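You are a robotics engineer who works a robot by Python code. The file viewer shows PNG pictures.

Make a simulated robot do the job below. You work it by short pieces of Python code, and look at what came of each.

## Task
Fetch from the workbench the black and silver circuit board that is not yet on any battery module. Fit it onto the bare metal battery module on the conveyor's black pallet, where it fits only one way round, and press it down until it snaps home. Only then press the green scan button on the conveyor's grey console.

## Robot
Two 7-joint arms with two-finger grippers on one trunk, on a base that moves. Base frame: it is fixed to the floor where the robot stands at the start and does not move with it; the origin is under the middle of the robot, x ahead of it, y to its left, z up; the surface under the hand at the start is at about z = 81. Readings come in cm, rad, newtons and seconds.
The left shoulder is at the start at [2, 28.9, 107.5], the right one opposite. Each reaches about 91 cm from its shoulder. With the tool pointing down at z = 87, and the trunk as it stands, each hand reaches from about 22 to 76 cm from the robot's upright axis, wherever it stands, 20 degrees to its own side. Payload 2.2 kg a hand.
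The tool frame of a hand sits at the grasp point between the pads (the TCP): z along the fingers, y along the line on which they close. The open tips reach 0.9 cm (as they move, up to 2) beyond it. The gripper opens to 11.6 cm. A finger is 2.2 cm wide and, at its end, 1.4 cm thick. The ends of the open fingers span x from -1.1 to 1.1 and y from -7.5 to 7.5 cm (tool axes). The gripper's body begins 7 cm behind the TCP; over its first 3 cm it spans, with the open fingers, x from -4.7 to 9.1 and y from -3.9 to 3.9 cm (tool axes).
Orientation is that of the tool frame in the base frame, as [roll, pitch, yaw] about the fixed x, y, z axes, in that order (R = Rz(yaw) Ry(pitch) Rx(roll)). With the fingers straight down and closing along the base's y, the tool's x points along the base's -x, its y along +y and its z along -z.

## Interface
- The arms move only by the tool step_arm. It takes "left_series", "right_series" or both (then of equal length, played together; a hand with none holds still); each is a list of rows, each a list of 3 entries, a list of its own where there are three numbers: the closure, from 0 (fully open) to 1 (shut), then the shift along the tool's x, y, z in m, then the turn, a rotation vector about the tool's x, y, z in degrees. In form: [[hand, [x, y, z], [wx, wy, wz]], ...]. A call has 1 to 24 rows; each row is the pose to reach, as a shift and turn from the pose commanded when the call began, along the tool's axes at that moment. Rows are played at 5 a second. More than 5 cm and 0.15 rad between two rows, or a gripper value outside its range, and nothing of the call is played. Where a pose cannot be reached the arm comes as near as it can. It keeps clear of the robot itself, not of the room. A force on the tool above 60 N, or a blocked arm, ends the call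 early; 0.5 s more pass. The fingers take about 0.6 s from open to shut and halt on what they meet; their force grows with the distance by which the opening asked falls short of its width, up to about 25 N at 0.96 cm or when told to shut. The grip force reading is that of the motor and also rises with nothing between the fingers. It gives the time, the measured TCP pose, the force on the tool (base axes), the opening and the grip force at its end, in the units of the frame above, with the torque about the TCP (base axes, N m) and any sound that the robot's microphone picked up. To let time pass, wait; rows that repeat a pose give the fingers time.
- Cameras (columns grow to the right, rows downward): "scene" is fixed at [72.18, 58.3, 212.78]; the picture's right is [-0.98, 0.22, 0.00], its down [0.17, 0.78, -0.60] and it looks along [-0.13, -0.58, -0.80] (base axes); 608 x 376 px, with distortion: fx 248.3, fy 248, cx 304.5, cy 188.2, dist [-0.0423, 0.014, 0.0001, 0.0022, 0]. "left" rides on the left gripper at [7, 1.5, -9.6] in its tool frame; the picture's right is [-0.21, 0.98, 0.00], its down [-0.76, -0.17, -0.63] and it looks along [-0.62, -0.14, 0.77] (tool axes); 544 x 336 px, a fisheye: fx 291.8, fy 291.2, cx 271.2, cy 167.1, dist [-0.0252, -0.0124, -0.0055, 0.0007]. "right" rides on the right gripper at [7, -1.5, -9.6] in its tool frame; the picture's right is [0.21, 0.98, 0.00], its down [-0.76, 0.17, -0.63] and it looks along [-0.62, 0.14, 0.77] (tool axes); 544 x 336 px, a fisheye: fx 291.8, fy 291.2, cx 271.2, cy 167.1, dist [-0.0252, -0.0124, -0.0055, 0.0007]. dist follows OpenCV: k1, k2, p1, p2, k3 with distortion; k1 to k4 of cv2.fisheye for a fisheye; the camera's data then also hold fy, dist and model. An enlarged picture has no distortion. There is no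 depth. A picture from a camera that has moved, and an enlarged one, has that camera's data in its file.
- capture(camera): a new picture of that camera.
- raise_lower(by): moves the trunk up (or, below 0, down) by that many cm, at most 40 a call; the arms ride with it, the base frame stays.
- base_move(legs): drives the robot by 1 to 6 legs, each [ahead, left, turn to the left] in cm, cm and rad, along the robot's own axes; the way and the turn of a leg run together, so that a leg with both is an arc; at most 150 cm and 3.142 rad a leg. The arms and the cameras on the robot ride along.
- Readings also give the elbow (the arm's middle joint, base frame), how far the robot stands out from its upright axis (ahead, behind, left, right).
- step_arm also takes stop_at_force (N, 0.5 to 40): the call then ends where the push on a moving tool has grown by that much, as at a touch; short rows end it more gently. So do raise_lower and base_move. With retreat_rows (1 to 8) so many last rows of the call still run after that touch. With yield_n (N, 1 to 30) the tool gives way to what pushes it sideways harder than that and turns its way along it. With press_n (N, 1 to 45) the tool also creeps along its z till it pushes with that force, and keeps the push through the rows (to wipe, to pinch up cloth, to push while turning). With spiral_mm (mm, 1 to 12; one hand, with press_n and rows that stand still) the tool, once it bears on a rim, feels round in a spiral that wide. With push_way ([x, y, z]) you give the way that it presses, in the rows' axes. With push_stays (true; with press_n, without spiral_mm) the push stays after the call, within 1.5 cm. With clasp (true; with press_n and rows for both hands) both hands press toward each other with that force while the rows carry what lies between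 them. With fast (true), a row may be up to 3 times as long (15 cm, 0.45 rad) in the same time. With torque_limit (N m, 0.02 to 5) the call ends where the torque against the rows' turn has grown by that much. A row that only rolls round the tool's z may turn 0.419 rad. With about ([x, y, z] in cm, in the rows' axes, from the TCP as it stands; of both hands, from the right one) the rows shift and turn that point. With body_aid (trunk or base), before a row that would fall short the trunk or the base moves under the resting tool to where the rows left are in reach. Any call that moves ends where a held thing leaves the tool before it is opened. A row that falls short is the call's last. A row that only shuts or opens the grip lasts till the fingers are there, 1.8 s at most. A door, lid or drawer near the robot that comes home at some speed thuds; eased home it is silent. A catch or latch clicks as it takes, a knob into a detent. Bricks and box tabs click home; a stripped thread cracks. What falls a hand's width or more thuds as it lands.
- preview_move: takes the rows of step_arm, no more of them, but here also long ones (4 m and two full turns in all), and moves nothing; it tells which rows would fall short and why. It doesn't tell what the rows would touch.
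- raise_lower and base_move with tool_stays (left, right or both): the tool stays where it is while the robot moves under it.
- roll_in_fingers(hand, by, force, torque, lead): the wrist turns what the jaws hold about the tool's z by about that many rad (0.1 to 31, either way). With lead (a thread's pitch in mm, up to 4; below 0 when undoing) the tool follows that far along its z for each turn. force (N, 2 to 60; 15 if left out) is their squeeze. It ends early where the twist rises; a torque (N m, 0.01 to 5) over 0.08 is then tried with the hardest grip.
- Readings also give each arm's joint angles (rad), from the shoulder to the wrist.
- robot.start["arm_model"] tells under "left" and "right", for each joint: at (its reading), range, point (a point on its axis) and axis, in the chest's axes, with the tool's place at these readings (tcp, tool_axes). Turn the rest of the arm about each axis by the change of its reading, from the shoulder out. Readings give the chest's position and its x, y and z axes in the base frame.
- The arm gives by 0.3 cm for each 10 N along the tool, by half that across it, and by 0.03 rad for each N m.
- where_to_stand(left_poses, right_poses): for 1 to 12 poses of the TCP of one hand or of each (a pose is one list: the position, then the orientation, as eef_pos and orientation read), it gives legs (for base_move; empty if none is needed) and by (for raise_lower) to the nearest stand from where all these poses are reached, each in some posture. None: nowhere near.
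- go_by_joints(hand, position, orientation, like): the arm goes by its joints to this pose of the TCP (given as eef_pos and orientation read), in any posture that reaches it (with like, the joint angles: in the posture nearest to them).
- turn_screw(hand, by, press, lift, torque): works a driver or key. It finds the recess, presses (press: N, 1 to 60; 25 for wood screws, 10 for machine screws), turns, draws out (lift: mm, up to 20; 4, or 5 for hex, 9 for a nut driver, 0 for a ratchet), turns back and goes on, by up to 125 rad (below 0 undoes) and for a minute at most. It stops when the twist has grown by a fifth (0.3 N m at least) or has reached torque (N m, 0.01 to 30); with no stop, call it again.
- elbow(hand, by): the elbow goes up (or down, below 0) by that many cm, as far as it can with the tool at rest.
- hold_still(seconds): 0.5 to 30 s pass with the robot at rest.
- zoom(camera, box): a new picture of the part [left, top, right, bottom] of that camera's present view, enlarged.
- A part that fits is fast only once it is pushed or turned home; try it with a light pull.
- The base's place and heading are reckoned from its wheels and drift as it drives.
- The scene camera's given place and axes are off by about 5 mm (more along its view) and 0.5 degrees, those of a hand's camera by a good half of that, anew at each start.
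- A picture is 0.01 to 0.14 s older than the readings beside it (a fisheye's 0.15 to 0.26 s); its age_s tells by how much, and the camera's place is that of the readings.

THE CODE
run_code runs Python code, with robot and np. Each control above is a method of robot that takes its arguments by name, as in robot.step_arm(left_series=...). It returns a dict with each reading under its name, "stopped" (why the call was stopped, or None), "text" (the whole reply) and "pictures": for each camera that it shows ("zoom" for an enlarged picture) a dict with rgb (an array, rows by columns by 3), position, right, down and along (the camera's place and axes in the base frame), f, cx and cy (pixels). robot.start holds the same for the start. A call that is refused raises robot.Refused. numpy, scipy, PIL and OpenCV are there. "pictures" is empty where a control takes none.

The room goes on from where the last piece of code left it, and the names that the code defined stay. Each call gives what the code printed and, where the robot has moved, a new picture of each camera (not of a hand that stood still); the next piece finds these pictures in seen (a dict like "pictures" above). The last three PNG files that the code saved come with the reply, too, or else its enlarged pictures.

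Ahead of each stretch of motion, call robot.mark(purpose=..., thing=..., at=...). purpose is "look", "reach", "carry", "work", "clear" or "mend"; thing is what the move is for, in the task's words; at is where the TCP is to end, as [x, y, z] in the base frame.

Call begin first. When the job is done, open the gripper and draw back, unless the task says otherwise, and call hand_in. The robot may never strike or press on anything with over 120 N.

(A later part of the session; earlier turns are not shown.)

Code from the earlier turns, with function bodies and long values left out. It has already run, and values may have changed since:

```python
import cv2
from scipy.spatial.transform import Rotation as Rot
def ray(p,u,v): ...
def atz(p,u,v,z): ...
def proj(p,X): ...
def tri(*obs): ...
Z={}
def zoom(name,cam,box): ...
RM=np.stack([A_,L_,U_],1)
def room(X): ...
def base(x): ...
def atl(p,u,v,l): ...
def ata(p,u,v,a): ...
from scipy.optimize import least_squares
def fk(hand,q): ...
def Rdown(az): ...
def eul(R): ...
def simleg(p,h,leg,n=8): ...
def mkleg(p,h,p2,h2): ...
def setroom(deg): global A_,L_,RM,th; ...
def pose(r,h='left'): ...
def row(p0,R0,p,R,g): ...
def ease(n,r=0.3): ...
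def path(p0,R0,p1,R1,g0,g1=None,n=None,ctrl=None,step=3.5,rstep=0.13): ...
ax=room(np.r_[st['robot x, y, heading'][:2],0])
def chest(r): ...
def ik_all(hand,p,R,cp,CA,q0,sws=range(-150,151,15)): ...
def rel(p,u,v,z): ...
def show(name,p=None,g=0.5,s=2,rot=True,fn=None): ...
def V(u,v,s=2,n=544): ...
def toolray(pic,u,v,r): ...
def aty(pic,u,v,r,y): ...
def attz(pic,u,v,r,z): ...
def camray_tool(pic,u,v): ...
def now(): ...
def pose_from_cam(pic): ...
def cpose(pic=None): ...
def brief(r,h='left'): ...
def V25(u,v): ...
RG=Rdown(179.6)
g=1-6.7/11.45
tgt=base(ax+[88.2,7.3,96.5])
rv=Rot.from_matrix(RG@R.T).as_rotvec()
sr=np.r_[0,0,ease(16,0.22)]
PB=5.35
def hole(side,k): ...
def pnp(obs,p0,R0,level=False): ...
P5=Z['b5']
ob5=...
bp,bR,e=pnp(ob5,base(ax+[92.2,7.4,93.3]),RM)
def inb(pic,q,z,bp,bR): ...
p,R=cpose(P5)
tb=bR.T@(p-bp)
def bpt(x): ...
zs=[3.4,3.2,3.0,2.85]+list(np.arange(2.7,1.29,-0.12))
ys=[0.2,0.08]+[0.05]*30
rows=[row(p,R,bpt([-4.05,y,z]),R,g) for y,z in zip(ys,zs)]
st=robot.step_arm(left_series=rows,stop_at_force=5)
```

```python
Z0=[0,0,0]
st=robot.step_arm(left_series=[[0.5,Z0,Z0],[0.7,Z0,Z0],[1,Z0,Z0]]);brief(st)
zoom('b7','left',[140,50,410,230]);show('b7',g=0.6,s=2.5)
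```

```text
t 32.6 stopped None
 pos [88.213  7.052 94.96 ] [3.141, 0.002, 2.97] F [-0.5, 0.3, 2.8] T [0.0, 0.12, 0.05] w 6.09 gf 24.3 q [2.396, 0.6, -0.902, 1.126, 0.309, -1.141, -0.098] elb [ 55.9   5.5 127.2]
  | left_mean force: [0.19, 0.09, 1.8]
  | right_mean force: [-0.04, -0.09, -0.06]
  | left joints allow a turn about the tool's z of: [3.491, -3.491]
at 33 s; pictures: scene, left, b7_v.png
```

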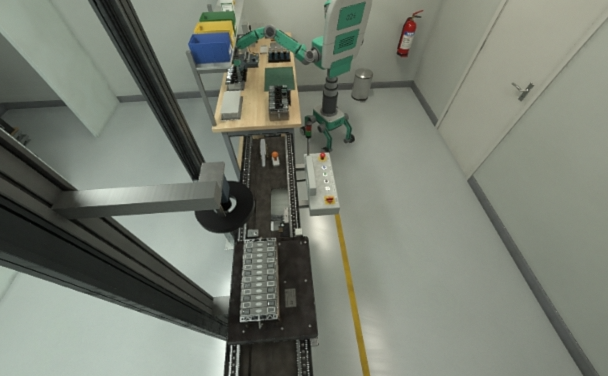

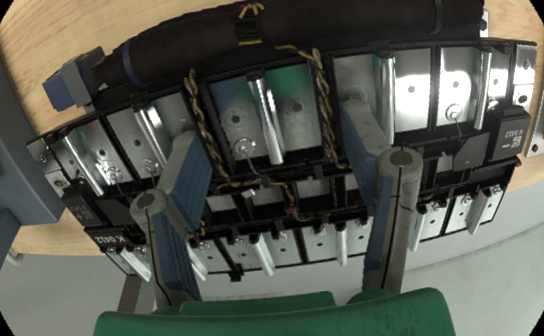

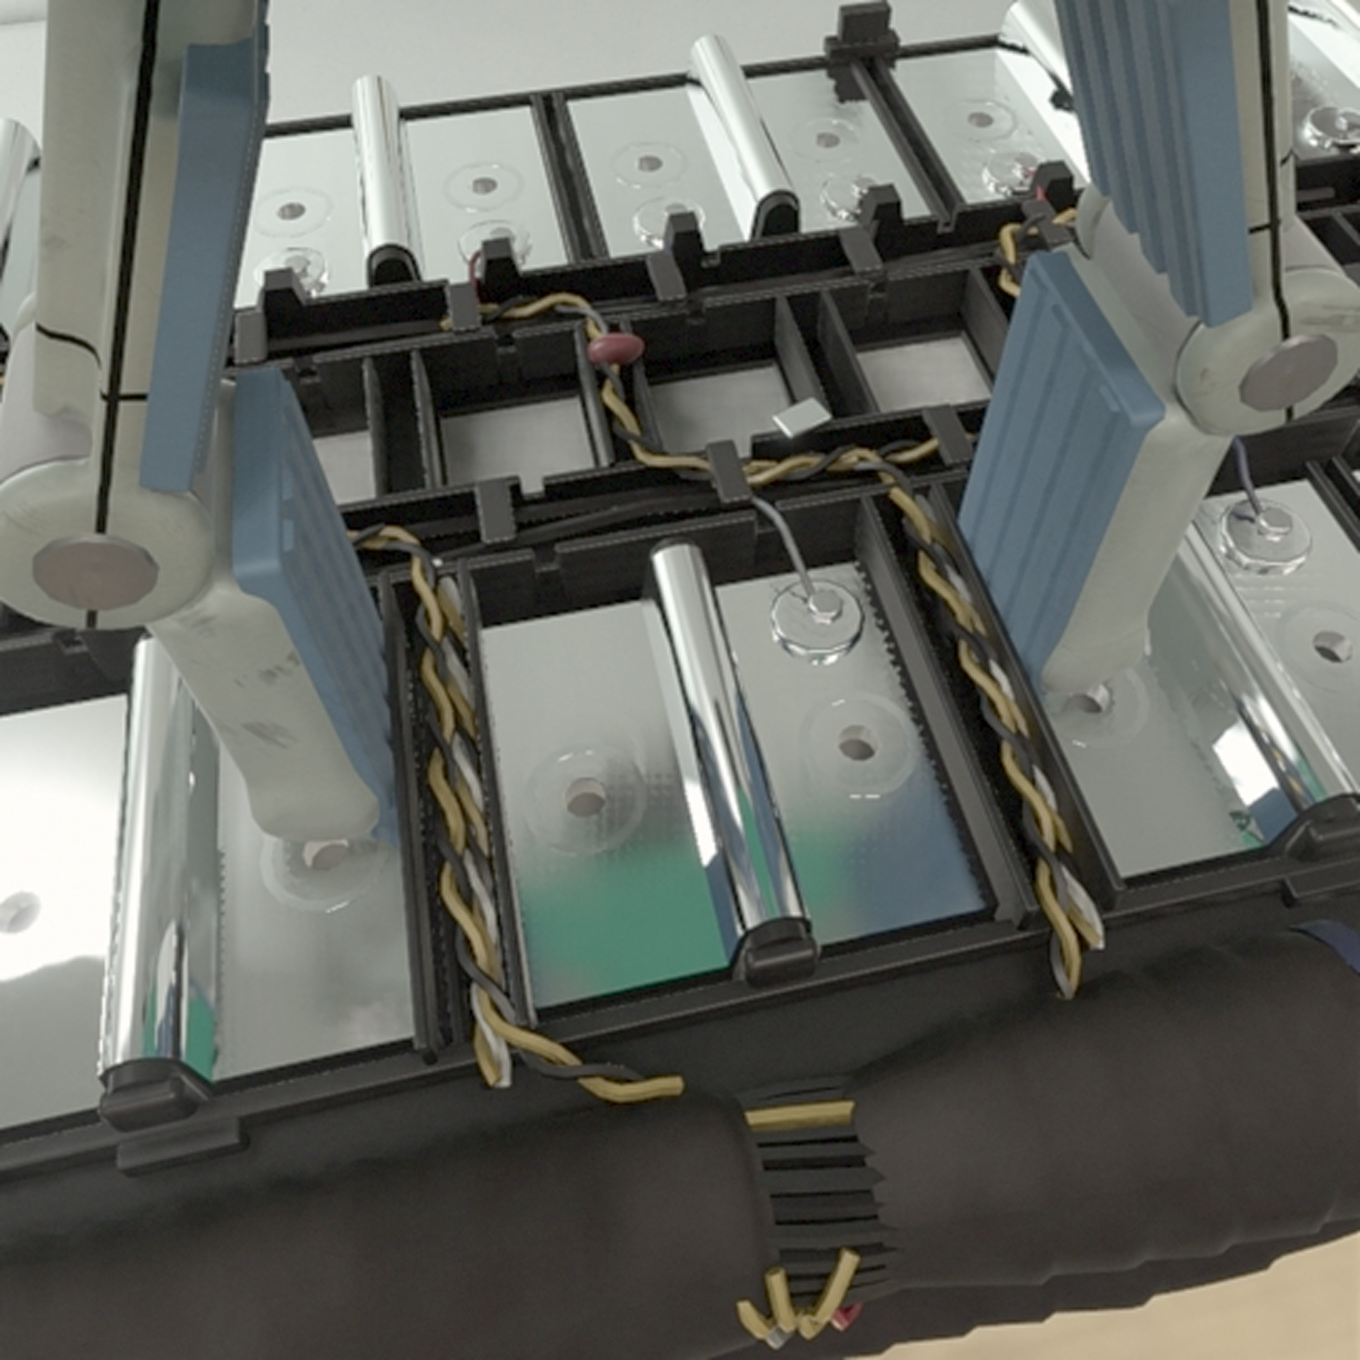

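```python
S7=dict(seen)
robot.mark(purpose='carry',thing='circuit board',at=[float(v) for v in base(ax+[88.2,7,98])])
p,R=cpose()
rows=path(p,R,p+[0,0,3.0],R,1,n=7);rows+=[rows[-1]]*2
st=robot.step_arm(left_series=rows);brief(st)
zoom('b8','left',[140,50,410,230]);show('b8',g=0.6,s=2.5)
zoom('arm8','scene',[210,40,280,100]);show('arm8',g=0.8,s=1.5,rot=False)
```

```text
t 35.2 stopped None
 pos [88.155  7.215 98.03 ] [3.141, 0.002, 2.97] F [-0.4, -0.1, -5.1] T [0.03, -0.03, -0.01] w 6.09 gf 24.2 q [2.436, 0.579, -0.929, 1.101, 0.295, -1.203, -0.087] elb [ 55.1   5.5 128.2]
  | left_mean force: [-0.02, -0.01, -4.98]
  | right_mean force: [-0.4, -0.19, -0.16]
  | left joints allow a turn about the tool's z of: [3.491, -3.491]
at 35 s; pictures: scene, left, b8_v.png, arm8_v.png
```

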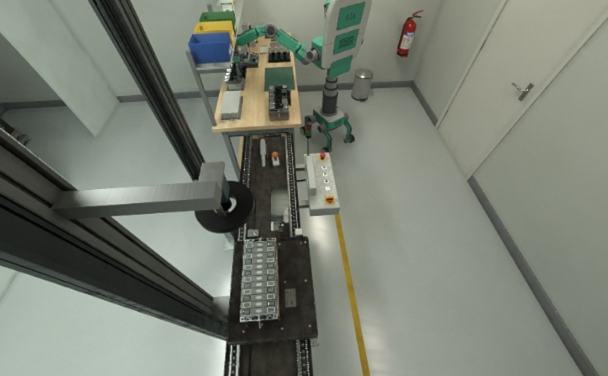

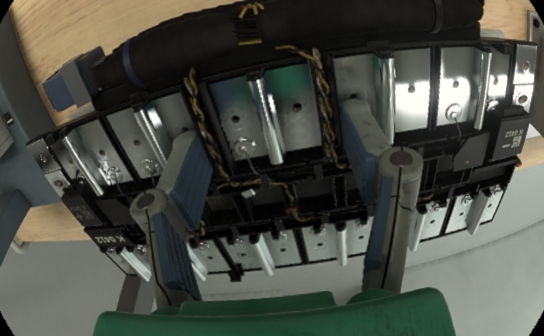

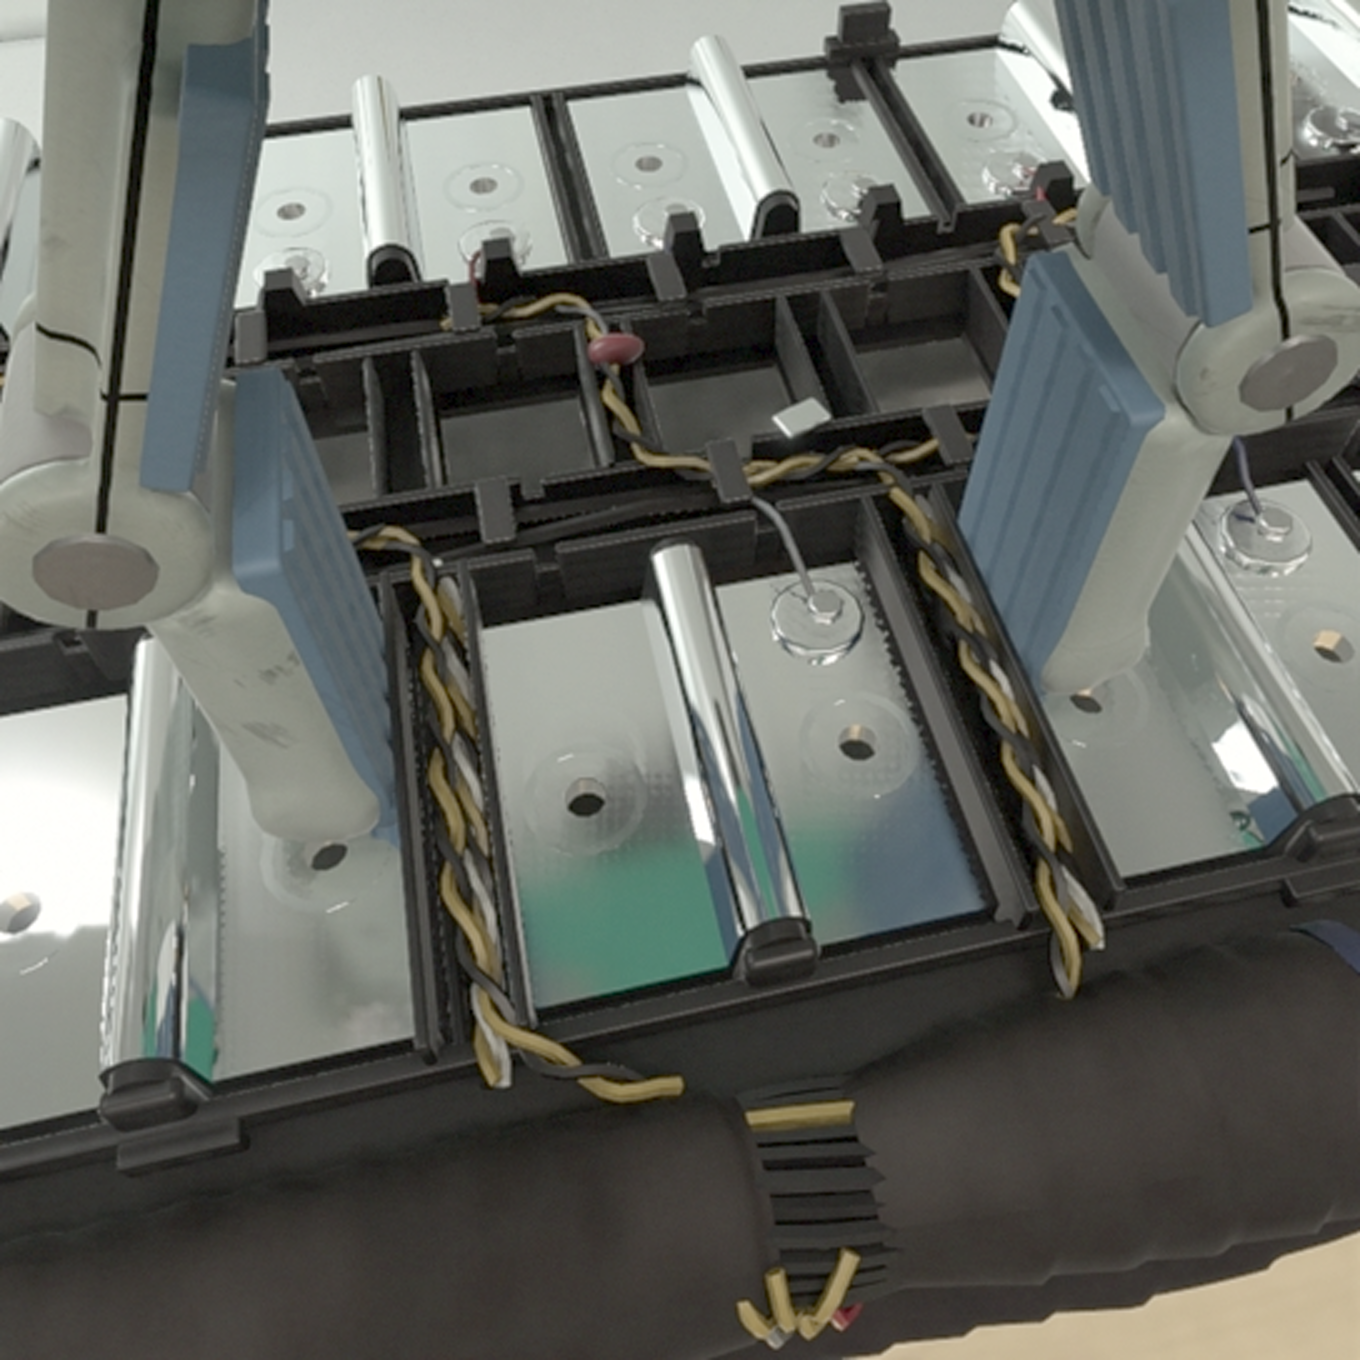

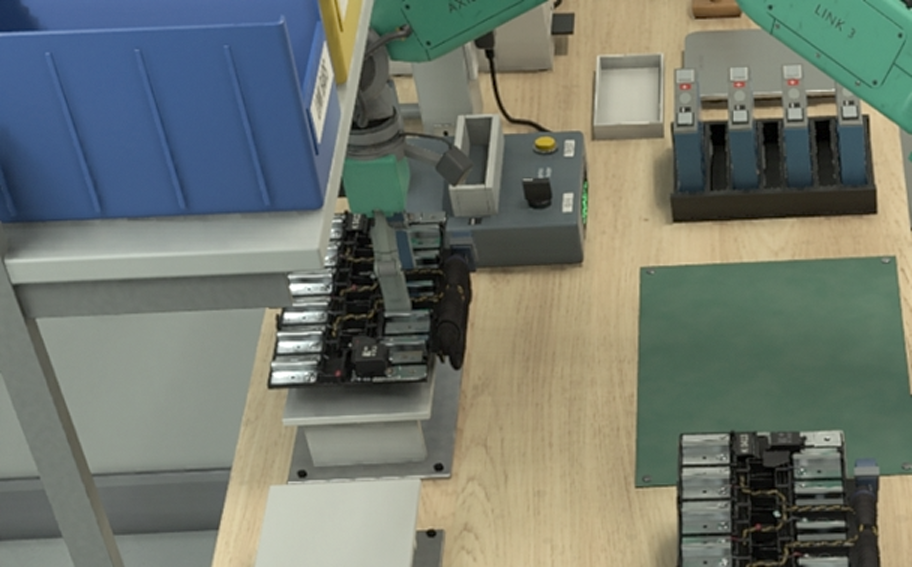

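```python
def bez(Ps,s):
    Ps=[np.array(q,float) for q in Ps]
    while len(Ps)>1: Ps=[(1-s)*a+s*b for a,b in zip(Ps,Ps[1:])]
    return Ps[0]
p,R=cpose();P0=room(p)-ax
Ps=[P0,[70,7,98.5],[66,2,108],[61.5,-16.5,122]]
rv=Rot.from_matrix(Rdown(150)@R.T).as_rotvec()
rows=[row(p,R,base(ax+bez(Ps,s)),Rot.from_rotvec(rv*s*s).as_matrix()@R,1) for s in ease(22)]
pv=robot.preview_move(left_series=rows);print(pv['text'])
if pv['text'].startswith('every row'):
    robot.mark(purpose='carry',thing='circuit board',at=[float(v) for v in base(ax+Ps[-1])])
    st=robot.step_arm(left_series=rows);brief(st)
    zoom('arm9','scene',[215,0,335,90]);show('arm9',g=0.8,s=1.5,rot=False)
h0=np.radians(-60.1);h2=np.radians(-30)
q0=np.array([16.9,-165.5]);q1=np.array([7,-68.]);q2=np.array([13,7.])
legs=[mkleg(q0,h0,q1,h0),mkleg(q1,h0,q2,h2)];print(legs)
for pp,h in simleg(q0,h0,legs[0],4)+simleg(q1,h0,legs[1],8):
    R2=np.array([[np.cos(h),-np.sin(h)],[np.sin(h),np.cos(h)]])
    print([(pp+R2@np.array(v)).round(0) for v in ([0,0],[45,45],[48.6,-39.5],[2,35])])
```

```text
every row is in reach
t 40.1 stopped None
 pos [ 61.538 -16.481 122.26 ] [-3.14, -0.002, 2.459] F [-0.2, 0.2, -4.5] T [0.02, 0.03, 0.01] w 6.09 gf 24.2 q [2.749, -0.185, -0.787, 1.395, 0.405, -1.581, -0.182] elb [ 29.9  -3.6 140.1]
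  | left joints allow a turn about the tool's z of: [3.84, -1.571]
[[-89.45746164478419, 40.02027681153599, 0.0], [-49.40652202126071, 57.89653419886095, 0.5253441048502933]]
[array([  14., -141.]), array([  76., -158.]), array([   4., -203.]), array([  46., -125.])]
[array([  12., -117.]), array([  73., -133.]), array([   2., -179.]), array([  43., -101.])]
[array([  9., -92.]), array([  71., -109.]), array([  -1., -154.]), array([ 41., -77.])]
[array([  7., -68.]), array([ 68., -85.]), array([  -3., -130.]), array([ 38., -52.])]
[array([ 10., -59.]), array([ 72., -71.]), array([   4., -121.]), array([ 40., -41.])]
[array([ 12., -50.]), array([ 75., -58.]), array([  10., -112.]), array([ 41., -30.])]
[array([ 14., -40.]), array([ 77., -45.]), array([  16., -103.]), array([ 42., -19.])]
[array([ 15., -31.]), array([ 79., -31.]), array([ 21., -93.]), array([41., -8.])]
[array([ 15., -21.]), array([ 79., -17.]), array([ 26., -83.]), array([40.,  4.])]
[array([ 15., -12.]), array([78., -4.]), array([ 30., -73.]), array([38., 15.])]
[array([14., -2.]), array([77., 10.]), array([ 33., -62.]), array([36., 26.])]
[array([13.,  7.]), array([74., 23.]), array([ 35., -52.]), array([32., 36.])]
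at 40 s; pictures: scene, left, arm9_v.png
```

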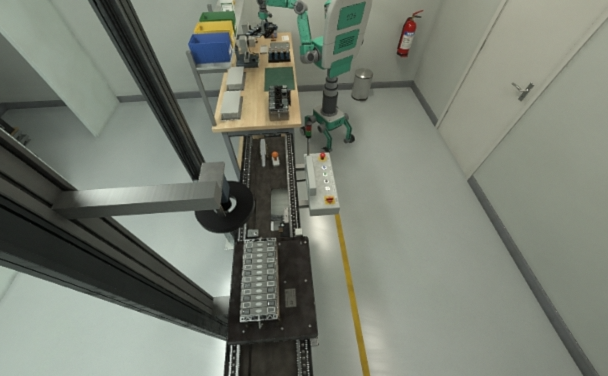

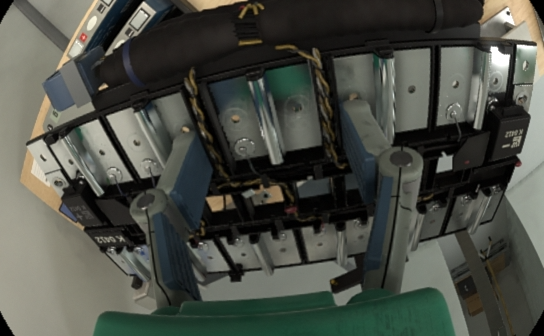

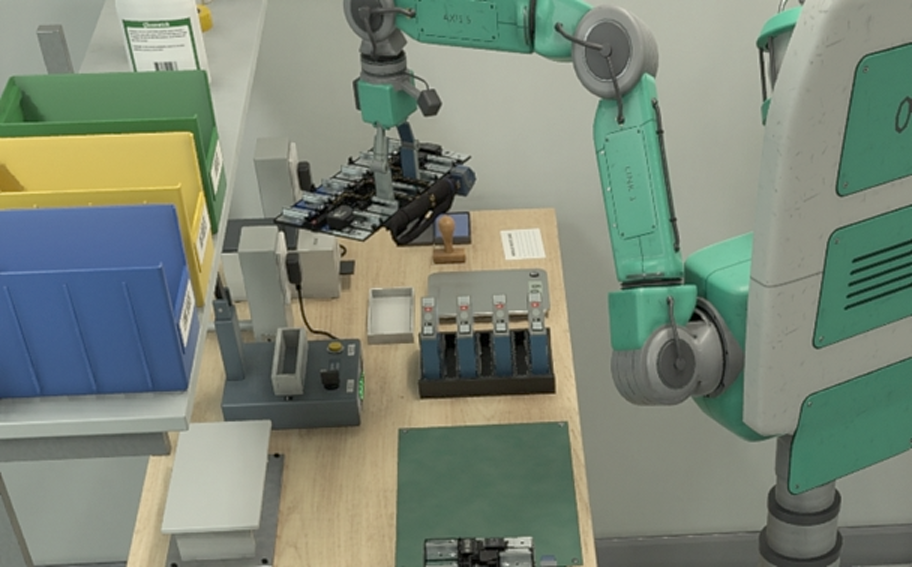

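```python
setroom(-7.6)
robot.mark(purpose='carry',thing='circuit board to the bare battery module',at=[float(v) for v in base([77,31.3,103.5])])
st=robot.base_move(legs=legs);ax_b=ax.copy();ax=np.zeros(3);print(st['text']);brief(st)
zoom('s10','scene',[200,170,330,340])
```

```text
time_s: 49.5
left_eef_pos: [77.82, 14.32, 122.17]
left_orientation: [-3.139, 0.0, 2.979]
left_wrist_force: [0.4, -0.1, -4.1]
left_ft_torque: [0.03, 0.02, 0.01]
left_grip_width: 6.09
left_grip_force: 24.3
left_joint angles: [2.752, -0.187, -0.785, 1.401, 0.407, -1.576, -0.183]
left_elbow: [43.75, 15.19, 139.88]
right_eef_pos: [26.64, -53.38, 125.72]
right_orientation: [-3.141, -0.003, 2.447]
right_wrist_force: [0.1, 0.0, -0.6]
right_ft_torque: [-0.01, 0.02, 0.0]
right_grip_width: 11.43
right_grip_force: 0.0
right_joint angles: [2.836, 0.038, -0.26, 1.194, 0.044, -1.642, -0.258]
right_elbow: [6.65, -26.13, 141.09]
trunk travel left (down, up): [-21.8, 27.2]
robot x, y, heading: [14.31, 7.84, -0.697]
stands out: [53.3, 30.4, 50.8, 46.9]
chest position: [14.94, 7.72, 107.4]
chest axes: [[0.7687, -0.6396, -0.004], [0.6396, 0.7687, -0.0006], [0.0035, -0.0021, 1.0]]
t 49.5 stopped None
 pos [ 75.242  24.486 122.17 ] [-3.139, 0.0, 2.979] F [0.4, -0.1, -4.1] T [0.03, 0.02, 0.01] w 6.09 gf 24.3 q [2.752, -0.187, -0.785, 1.401, 0.407, -1.576, -0.183] elb [ 41.4  20.8 139.9]
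at 49 s; pictures: scene, right, left, 098_zoom.png
```

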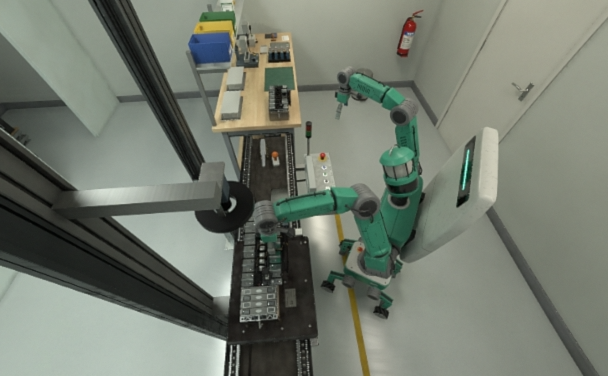

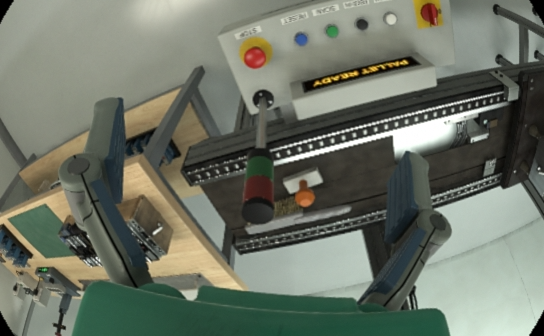

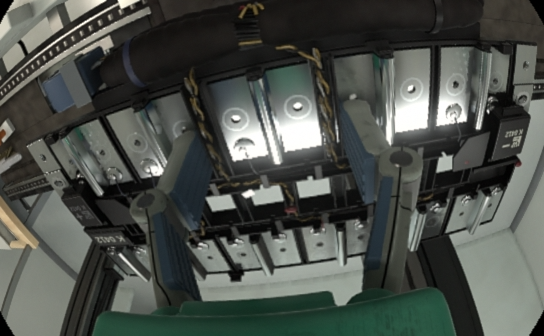

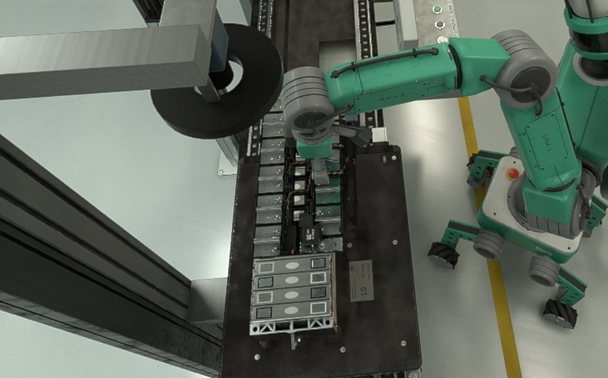

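```python
S10=dict(seen);st10=st
from scipy import ndimage as ndi
def blob(pic,q,tol=18,r=45):
    g=cv2.GaussianBlur(pic['rgb'].astype(np.float32).mean(2),(0,0),1);u,v=int(round(q[0])),int(round(q[1]))
    m=np.abs(g-g[v,u])<tol;lab,_=ndi.label(m);mm=lab==lab[v,u];ys,xs=np.nonzero(mm)
    if xs.max()-xs.min()>2*r or ys.max()-ys.min()>2*r or ys.min()==0 or ys.max()==g.shape[0]-1: return None
    return xs.mean(),ys.mean(),mm.sum()
mp0=base([81.05,31.45,101.2]);obm=[]
for nm in('mod0a','mod0b','mod0c'):
    for k in range(1,13):
        for a,z in((0,0),(-5.15,.2),(5.15,.2)):
            X=np.array([a,(k-6.5)*PB/2,z]);q=proj(Z[nm],mp0+RM@X)[0]
            if 20<q[1]<355:
                b=blob(Z[nm],q,tol=25 if a==0 else 22)
                if b and b[2]>500: obm.append((Z[nm],X,b[:2]))
print(len(obm))
mp,mR,e=pnp(obm,mp0,RM);print('module',room(mp),np.degrees(eul(RM.T@mR)),e)
mpl,mRl,e=pnp([o for o in obm if o[1][0]==0],mp0,RM,level=True);print('module ovals level',room(mpl),np.degrees(eul(RM.T@mRl)),e)
for o in obm[:9]+obm[-9:]: print(o[1],inb(o[0],o[2],o[1][2],mp,mR))
zoom('s10b','scene',[235,250,295,295]);show('s10b',g=0.6,rot=False)
zoom('s10c','scene',[235,218,295,263]);show('s10c',g=0.6,rot=False)
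```

```text
42
module [ 81.244  30.974 100.143] [-2.194  1.196 -0.365] 0.6835929455761094
module ovals level [ 81.051  31.37  101.548] [0.    0.    0.047] 0.22612981864608106
[  0.    -14.712   0.   ] [  0.03  -14.716   0.   ]
[ -5.15  -14.712   0.2  ] [ -5.08  -14.633   0.2  ]
[  5.15  -14.712   0.2  ] [  5.078 -14.674   0.2  ]
[  0.    -12.037   0.   ] [  0.037 -12.052   0.   ]
[ -5.15  -12.037   0.2  ] [ -5.137 -11.973   0.2  ]
[  5.15  -12.037   0.2  ] [  5.135 -12.005   0.2  ]
[ 0.    -9.362  0.   ] [ 0.031 -9.385  0.   ]
[-5.15  -9.362  0.2  ] [-5.117 -9.312  0.2  ]
[ 5.15  -9.362  0.2  ] [ 5.09  -9.338  0.2  ]
[0.    9.362 0.   ] [0.024 9.353 0.   ]
[-5.15   9.362  0.2  ] [-5.192  9.377  0.2  ]
[5.15  9.362 0.2  ] [5.145 9.385 0.2  ]
[ 0.    12.037  0.   ] [ 0.027 12.044  0.   ]
[-5.15  12.037  0.2  ] [-5.162 12.073  0.2  ]
[ 5.15  12.037  0.2  ] [ 5.142 12.075  0.2  ]
[ 0.    14.712  0.   ] [ 0.024 14.751  0.   ]
[-5.15  14.712  0.2  ] [-5.158 14.773  0.2  ]
[ 5.15  14.712  0.2  ] [ 5.159 14.777  0.2  ]
at 49 s; pictures: s10b_v.png, s10c_v.png
```

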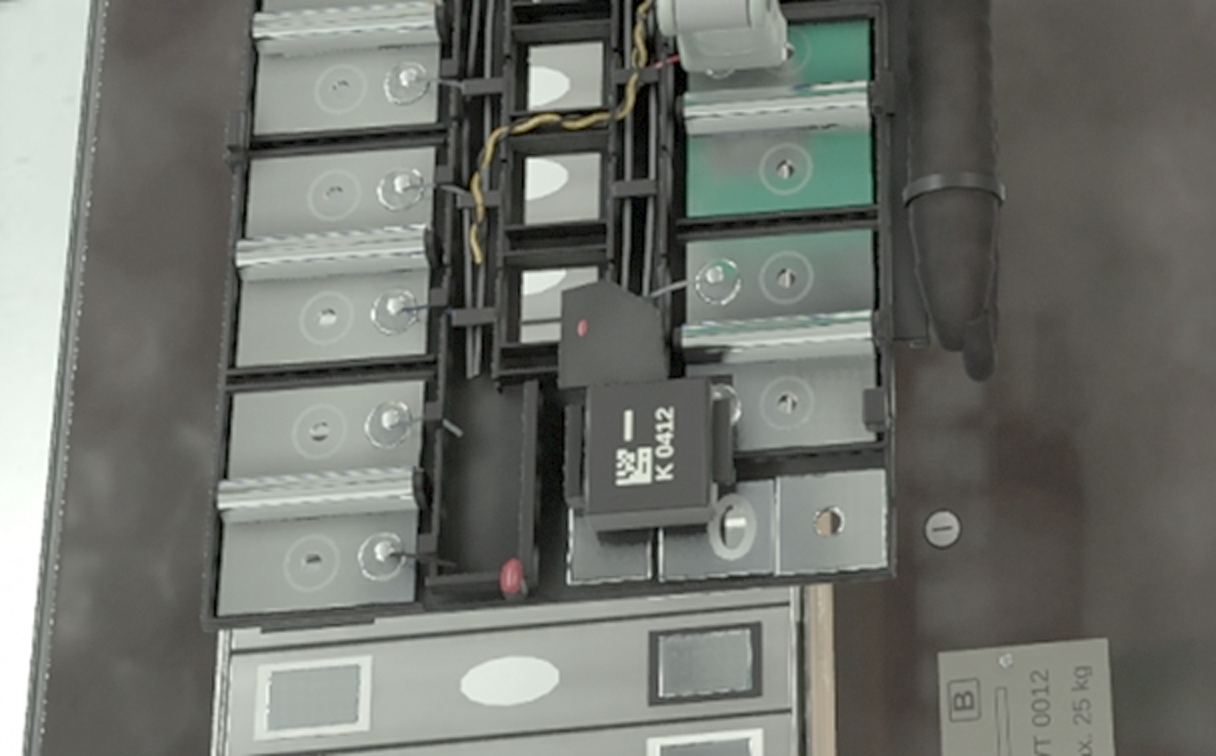

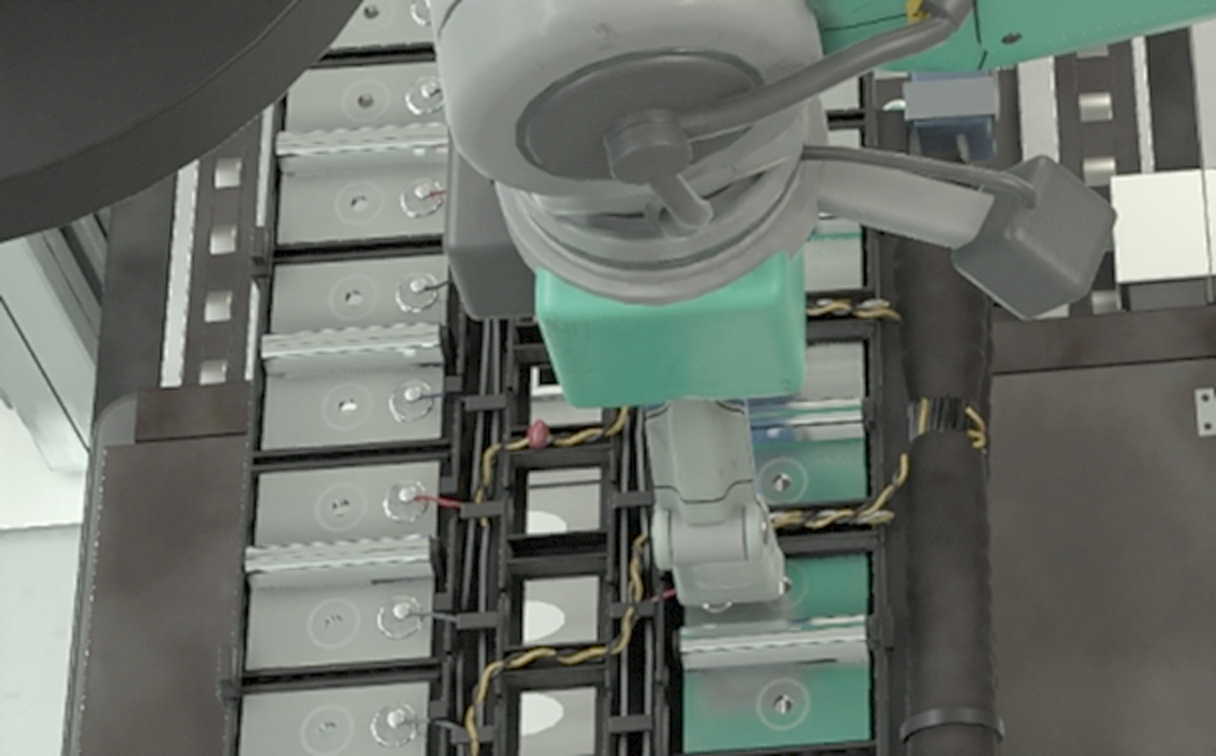

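```python
def H2(u,v,s=2): return ((u+.5)/s-.5,(v+.5)/s-.5)
ob=[(Z['s10b'],hole(s,k),H2(*q)) for s,k,q in [('f',8,(340,87)),('f',9,(334,193)),('f',10,(326,318)),('f',11,(319,432)),('f',12,(312,563)),('n',9,(785,169)),('n',10,(786,278)),('n',11,(786,402))]]
ob+=[(Z['s10c'],hole(s,k),H2(*q)) for s,k,q in [('f',2,(371,12)),('f',3,(366,100)),('f',4,(359,203)),('f',5,(353,297)),('f',6,(347,406)),('f',7,(340,507)),('f',8,(333,623)),('n',7,(782,482)),('n',9,(783,704))]]
for lv in (False,True):
    sp_,sR,e=pnp(ob,base([79,24,120.5]),RM,level=lv);print('board scene',room(sp_),np.degrees(eul(RM.T@sR)),e)
for o in ob: print(o[1][:2],(inb(o[0],o[2],0,sp_,sR)-o[1])[:2],end=';')
print()
print('board corners',inb(Z['s10b'],H2(204,622),0.1,sp_,sR),inb(Z['s10b'],H2(894,576),0.1,sp_,sR),'clip',inb(Z['s10b'],H2(226,150),0,sp_,sR))
for o in obm[:3]+obm[-3:]: print(o[1],inb(o[0],o[2],o[1][2],mpl,mRl))
print('module edge',inb(Z['mod0c'],(125,226),0.3,mpl,mRl),inb(Z['mod0c'],(462,196),0.3,mpl,mRl),inb(Z['mod0a'],(161,102),0.3,mpl,mRl),inb(Z['mod0a'],(449,80),0.3,mpl,mRl))
ob8=[(Z['b8'],hole(s,k),V25(*q)) for s,k,q in [('n',9,(18,911)),('n',7,(586,797)),('n',6,(856,742)),('n',4,(1332,646)),('f',8,(290,211)),('f',7,(483,186)),('f',6,(648,163)),('f',5,(826,140)),('f',4,(979,119))]]
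b8p,b8R,e=pnp(ob8,bp+[0,0,3],bR);p8,R8=cpose(Z['b8']);Tb=R8.T@(b8p-p8);TbR=R8.T@b8R
print('board in tool',Tb,np.degrees(eul(TbR)),e)
p10,R10=cpose();bo=p10+R10@Tb;boR=R10@TbR;print('board odo',room(bo),np.degrees(eul(RM.T@boR)),'tool',np.degrees(eul(RM.T@R10)))
zoom('b10','left',[140,50,410,230]);show('b10',g=0.6,s=2.5)
```

```text
board scene [ 77.014  25.765 121.491] [-0.067 -0.519 -0.516] 0.35211047778136617
board scene [ 76.995  25.809 121.614] [ 0.     0.    -0.558] 0.41166495184708635
[5.15  4.085] [ 0.004 -0.038];[5.15  6.615] [-0.009 -0.044];[5.15  9.435] [-0.004  0.01 ];[ 5.15  11.965] [-0.005  0.011];[ 5.15  14.785] [-0.03 -0.  ];[-5.15  6.76] [-0.006  0.026];[-5.15  9.29] [-0.015  0.027];[-5.15 12.11] [ 0.001 -0.013];[  5.15  -11.965] [ 0.007 -0.001];[ 5.15  -9.435] [-0.005 -0.016];[ 5.15  -6.615] [0.01  0.016];[ 5.15  -4.085] [0.014 0.007];[ 5.15  -1.265] [-0.005  0.021];[5.15  1.265] [0.012 0.029];[5.15  4.085] [0.008 0.032];[-5.15  1.41] [-0.004  0.044];[-5.15  6.76] [0.001 0.049];
board corners [ 7.335 15.874  0.1  ] [-7.466 16.038  0.1  ] clip [7.683 5.365 0.   ]
[  0.    -14.712   0.   ] [ -0.001 -14.718   0.   ]
[ -5.15  -14.712   0.2  ] [ -5.055 -14.638   0.2  ]
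[  5.15  -14.712   0.2  ] [  4.991 -14.656   0.2  ]
[ 0.    14.712  0.   ] [ 0.007 14.719  0.   ]
[-5.15  14.712  0.2  ] [-5.068 14.766  0.2  ]
[ 5.15  14.712  0.2  ] [ 5.034 14.737  0.2  ]
module edge [ 7.339 16.128  0.3  ] [-7.602 16.208  0.3  ] [  7.288 -16.049   0.3  ] [ -7.531 -15.996   0.3  ]
board in tool [-4.137  0.006  1.741] [179.956   0.029 179.612] 0.22524134682815458
board odo [ 79.268  24.286 120.395] [-0.216 -0.142 -1.522] tool [-179.829    0.114  178.09 ]
at 49 s; pictures: b10_v.png
```

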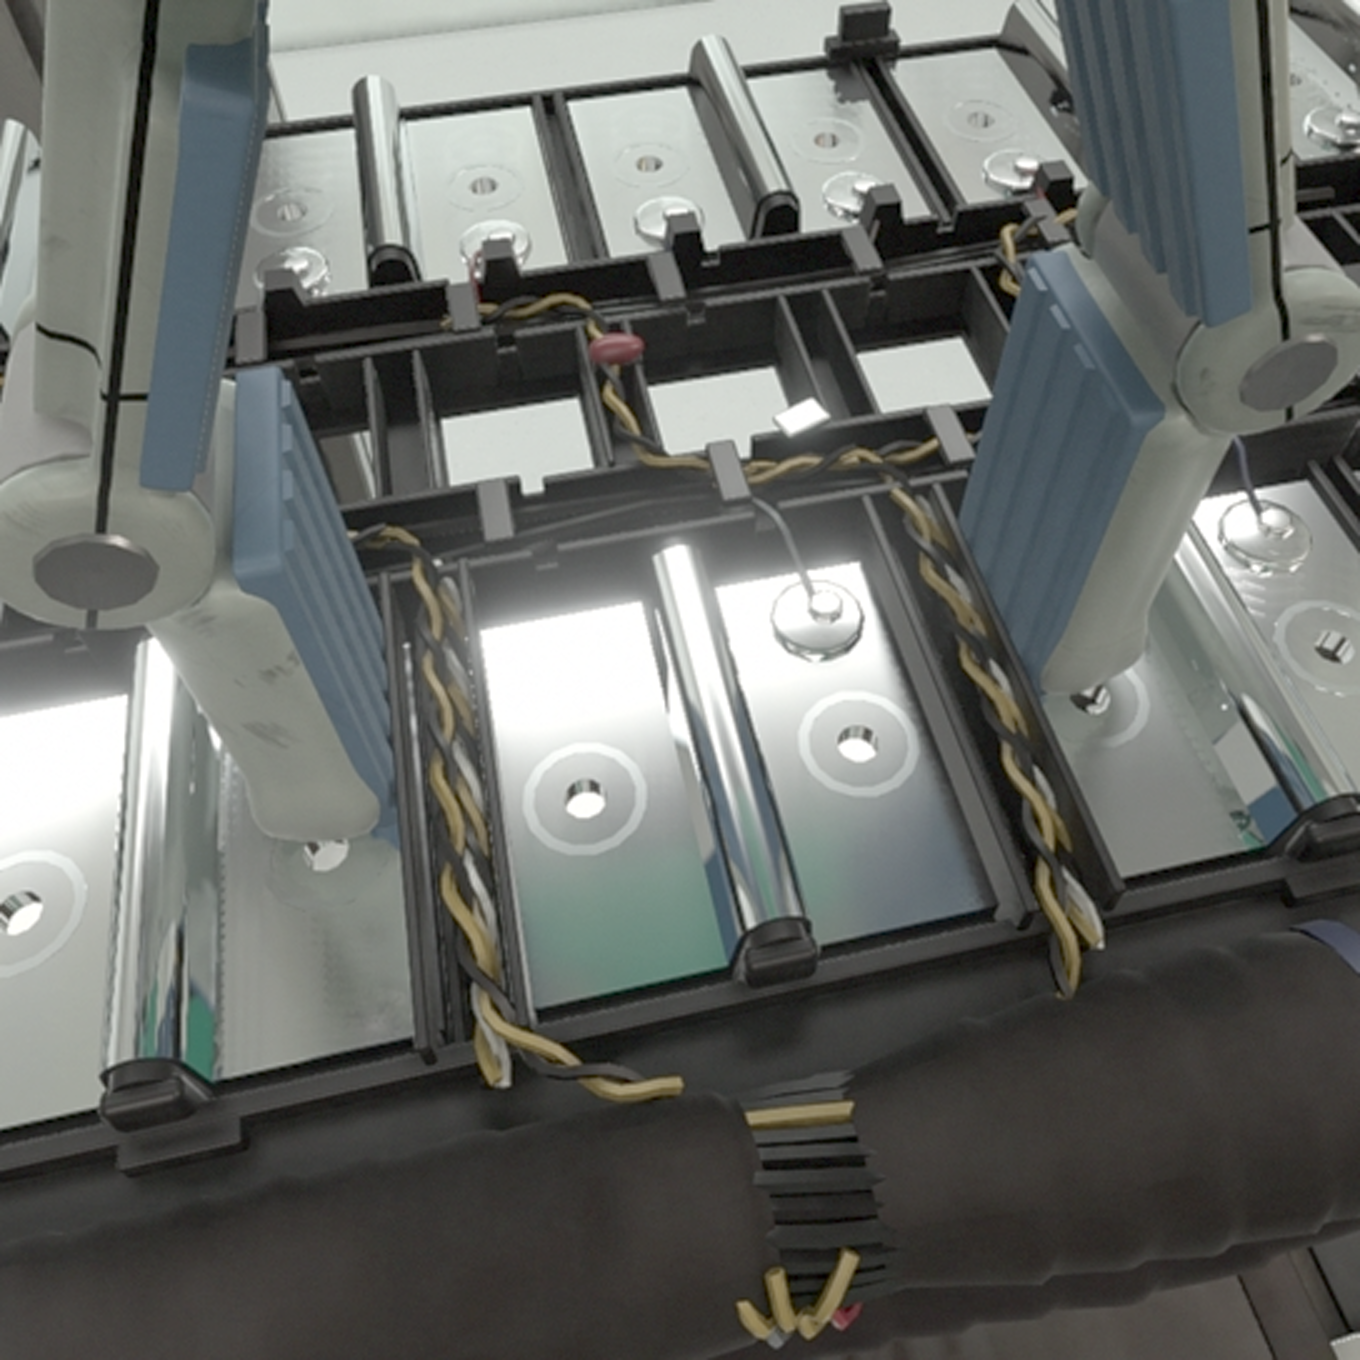

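```python
Rso=Rot.from_euler('z',-0.96,degrees=True).as_matrix()   # scene -> odometry
def tool_goal(sp_,sR,off,p,R,yaw=0):
    tgt=mpl+mRl@np.array(off,float);dy=eul(mRl)[2]-eul(sR)[2]+yaw
    bo=p+R@Tb;boR=R@TbR
    nR=Rot.from_euler('z',eul(boR)[2]+dy).as_matrix()@TbR.T
    return bo+Rso@(tgt-sp_)-nR@Tb,nR
p,R=p10,R10
gp,gR=tool_goal(sp_,sR,[-0.1,0,3.2],p,R);print(room(gp))
c=gp.copy();c[2]=p[2]-6
rows=path(p,R,gp,gR,1,ctrl=c,n=14)
pv=robot.preview_move(left_series=rows);print(pv['text'])
if pv['text'].startswith('every row'):
    robot.mark(purpose='carry',thing='circuit board onto the bare battery module',at=[float(v) for v in gp-[0,0,2.6]])
    st=robot.step_arm(left_series=rows);brief(st);cmdp,cmdR=gp,gR
    zoom('s11b','scene',[232,280,292,325]);show('s11b',g=0.6,rot=False)
    zoom('s11c','scene',[232,234,292,279]);show('s11c',g=0.6,rot=False)
    zoom('b11','left',[190,140,350,240]);show('b11',g=0.6)
```

```text
[ 79.182  29.867 105.273]
every row is in reach
t 52.5 stopped None
 pos [ 79.423  29.826 105.28 ] [-3.141, -0.002, 2.985] F [0.6, 0.6, -4.6] T [0.02, 0.01, 0.0] w 6.09 gf 24.3 q [2.606, -0.052, -0.752, 1.653, 0.436, -1.145, -0.312] elb [ 48.1  22.6 137.6]
  | left joints allow a turn about the tool's z of: [3.84, -3.84]
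at 53 s; pictures: scene, left, s11b_v.png, s11c_v.png, b11_v.png
```

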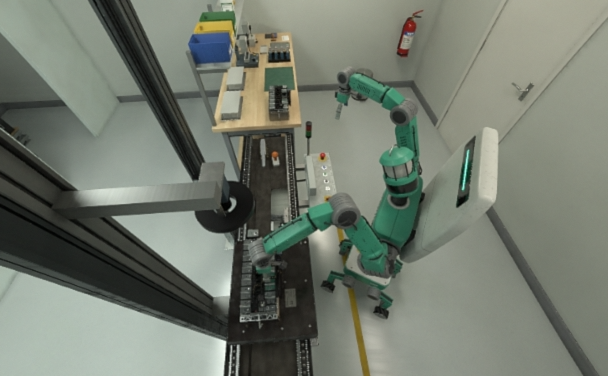

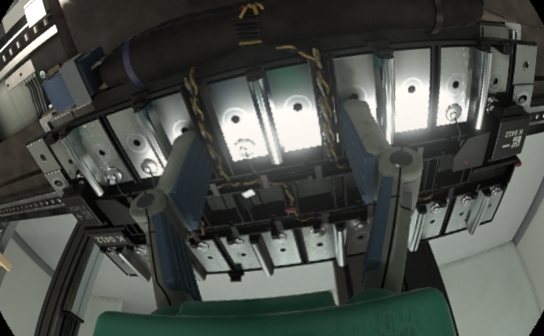

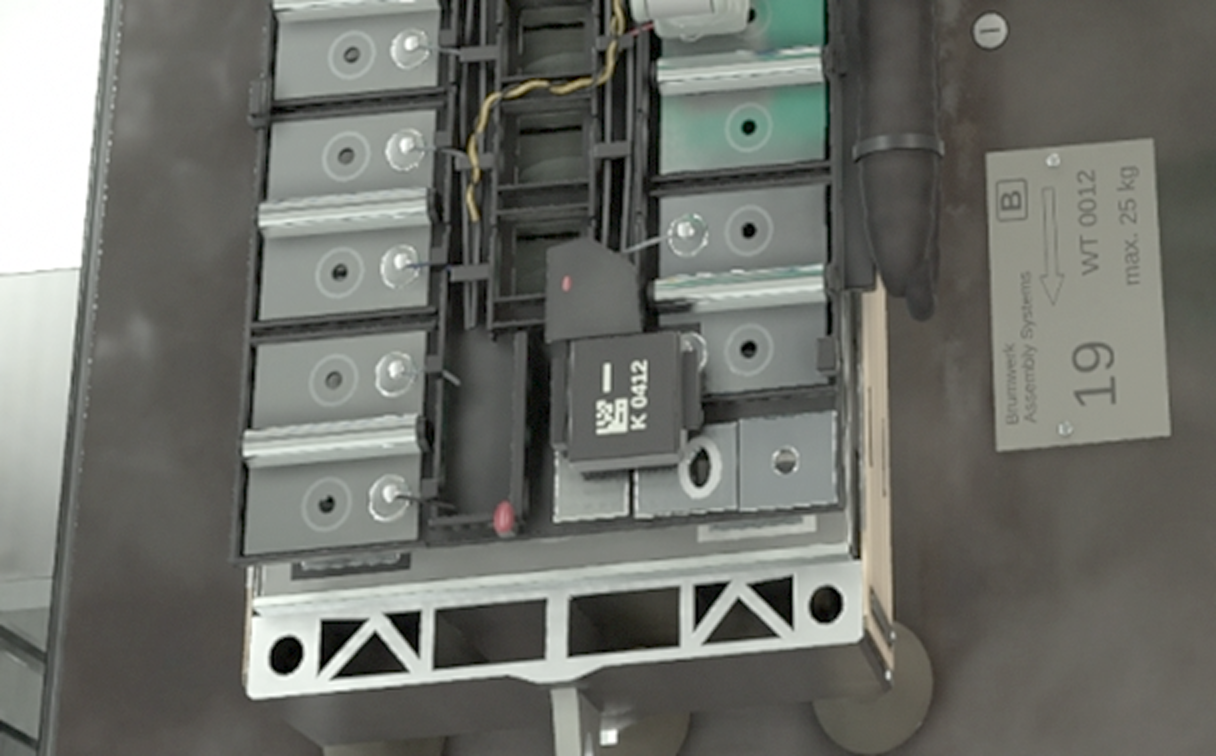

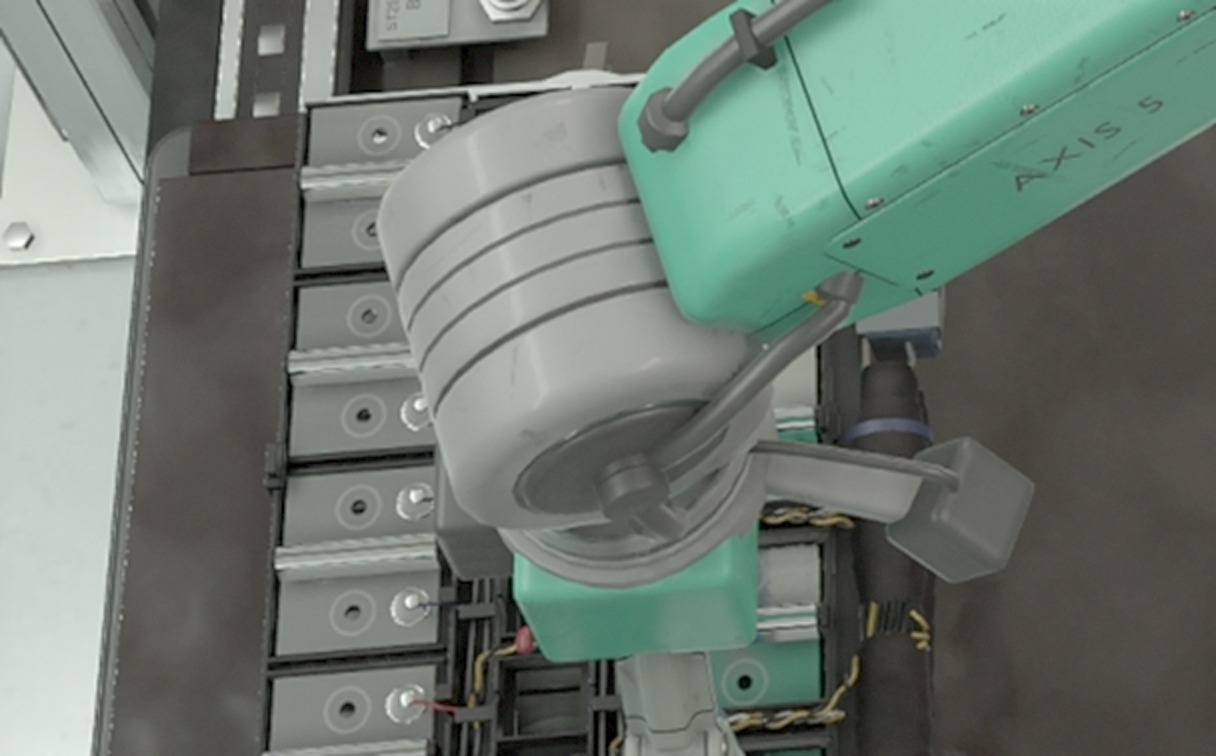

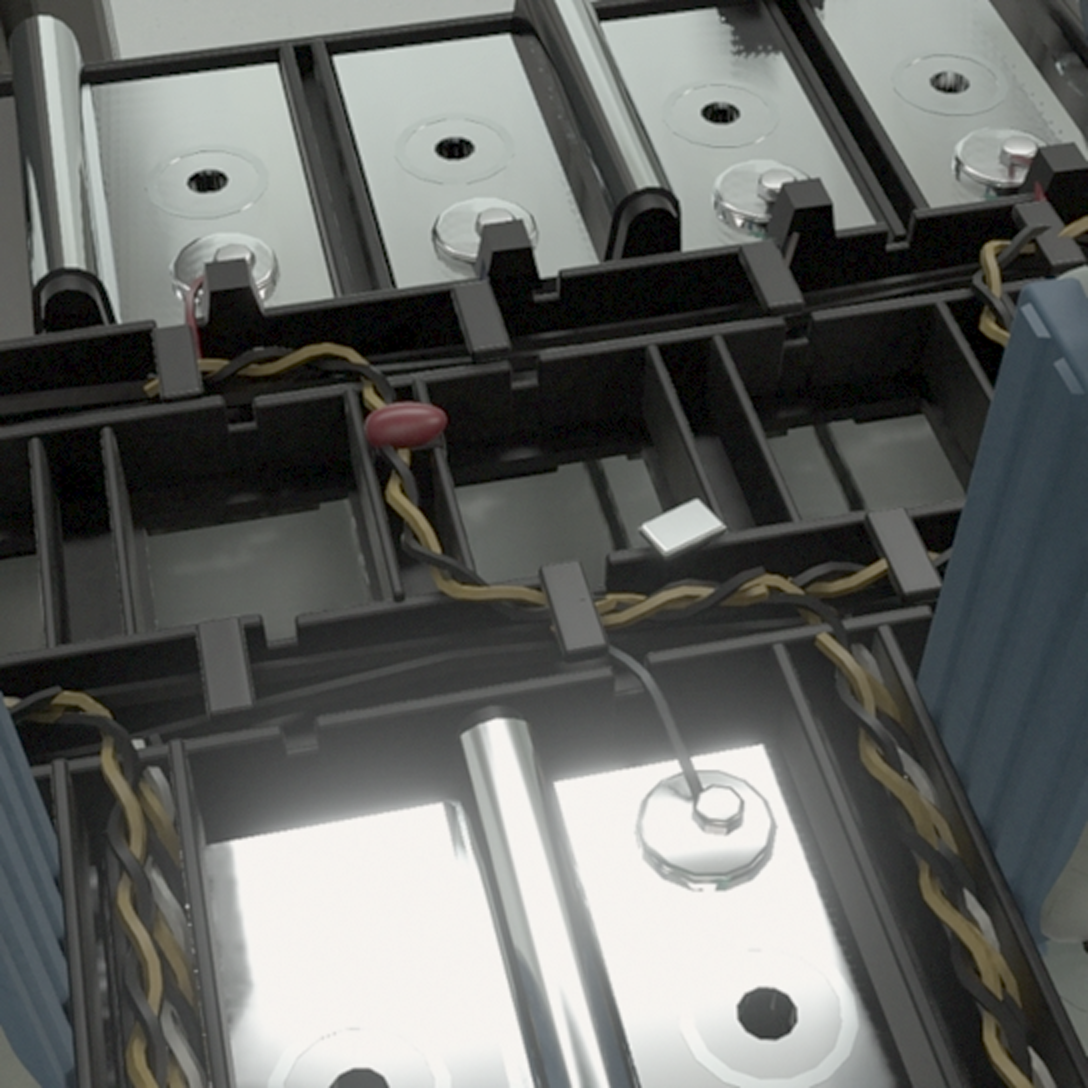

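```python
ob=[(Z['s11b'],hole(s,k),H2(*q)) for s,k,q in [('f',8,(351,55)),('f',9,(346,155)),('f',10,(339.5,272)),('f',11,(333.5,379)),('f',12,(326,503)),('n',9,(748.5,127.5)),('n',10,(749,230)),('n',11,(749,349))]]
ob+=[(Z['s11c'],hole(s,k),H2(*q)) for s,k,q in [('f',1,(379,135)),('f',3,(368,316)),('f',4,(363,415)),('f',5,(358,507)),('f',6,(352,612)),('f',7,(346.5,709)),('n',7,(744.5,682))]]
for lv in (False,True):
    sp_,sR,e=pnp(ob,mpl+[0,0,3],RM,level=lv);print('board rel module',mRl.T@(sp_-mpl),np.degrees(eul(mRl.T@sR)),e)
print('end holes now',[inb(Z['s11b'],H2(*q),-0.9,mpl,mRl) for q in [(286,655),(826,604)]],'before',[inb(Z['mod0c'],q,-0.9,mpl,mRl) for q in [(143,255),(444,226)]],[inb(Z['mod0a'],q,-0.9,mpl,mRl) for q in [(178,89),(436,68)]])
p,R=cpose(Z['b11']);bo=p+R@Tb;boR=R@TbR;print('pose',room(p),'cmd',room(cmdp),np.degrees(eul(RM.T@boR)))
for h in (2.8,3.2,3.6): print(h,[inb(Z['b11'],V(*q),-h,bo,boR)[:2] for q in [(594,468),(618,543),(823,428),(854,505)]])
zoom('w11','left',[200,165,370,225]);show('w11',g=0.45,s=2.5)
zoom('c11','left',[470,0,544,60]);show('c11',g=0.6)
zoom('d11','left',[10,70,110,170]);show('d11',g=0.6)
```

```text
board rel module [-0.058 -0.209  3.03 ] [ 0.055 -0.967 -0.01 ] 0.20223128743777882
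board rel module [-0.076 -0.178  3.171] [ 0.     0.    -0.061] 0.33046578362903717
end holes now [array([ 6.725, 17.164, -0.9  ]), array([-6.688, 17.178, -0.9  ])] before [array([ 6.723, 17.154, -0.9  ]), array([-6.669, 17.145, -0.9  ])] [array([  6.709, -17.27 ,  -0.9  ]), array([ -6.756, -17.299,  -0.9  ])]
pose [ 79.302  29.961 105.16 ] cmd [ 79.182  29.867 105.273] [-0.14 -0.09 -0.98]
2.8 [array([ 3.121, -2.3  ]), array([ 1.981, -2.276]), array([ 3.178, -4.903]), array([ 1.97 , -4.848])]
3.2 [array([ 3.524, -2.409]), array([ 2.352, -2.384]), array([ 3.583, -5.086]), array([ 2.34, -5.03])]
3.6 [array([ 3.927, -2.519]), array([ 2.722, -2.493]), array([ 3.987, -5.268]), array([ 2.71 , -5.211])]
at 53 s; pictures: w11_v.png, c11_v.png, d11_v.png
```

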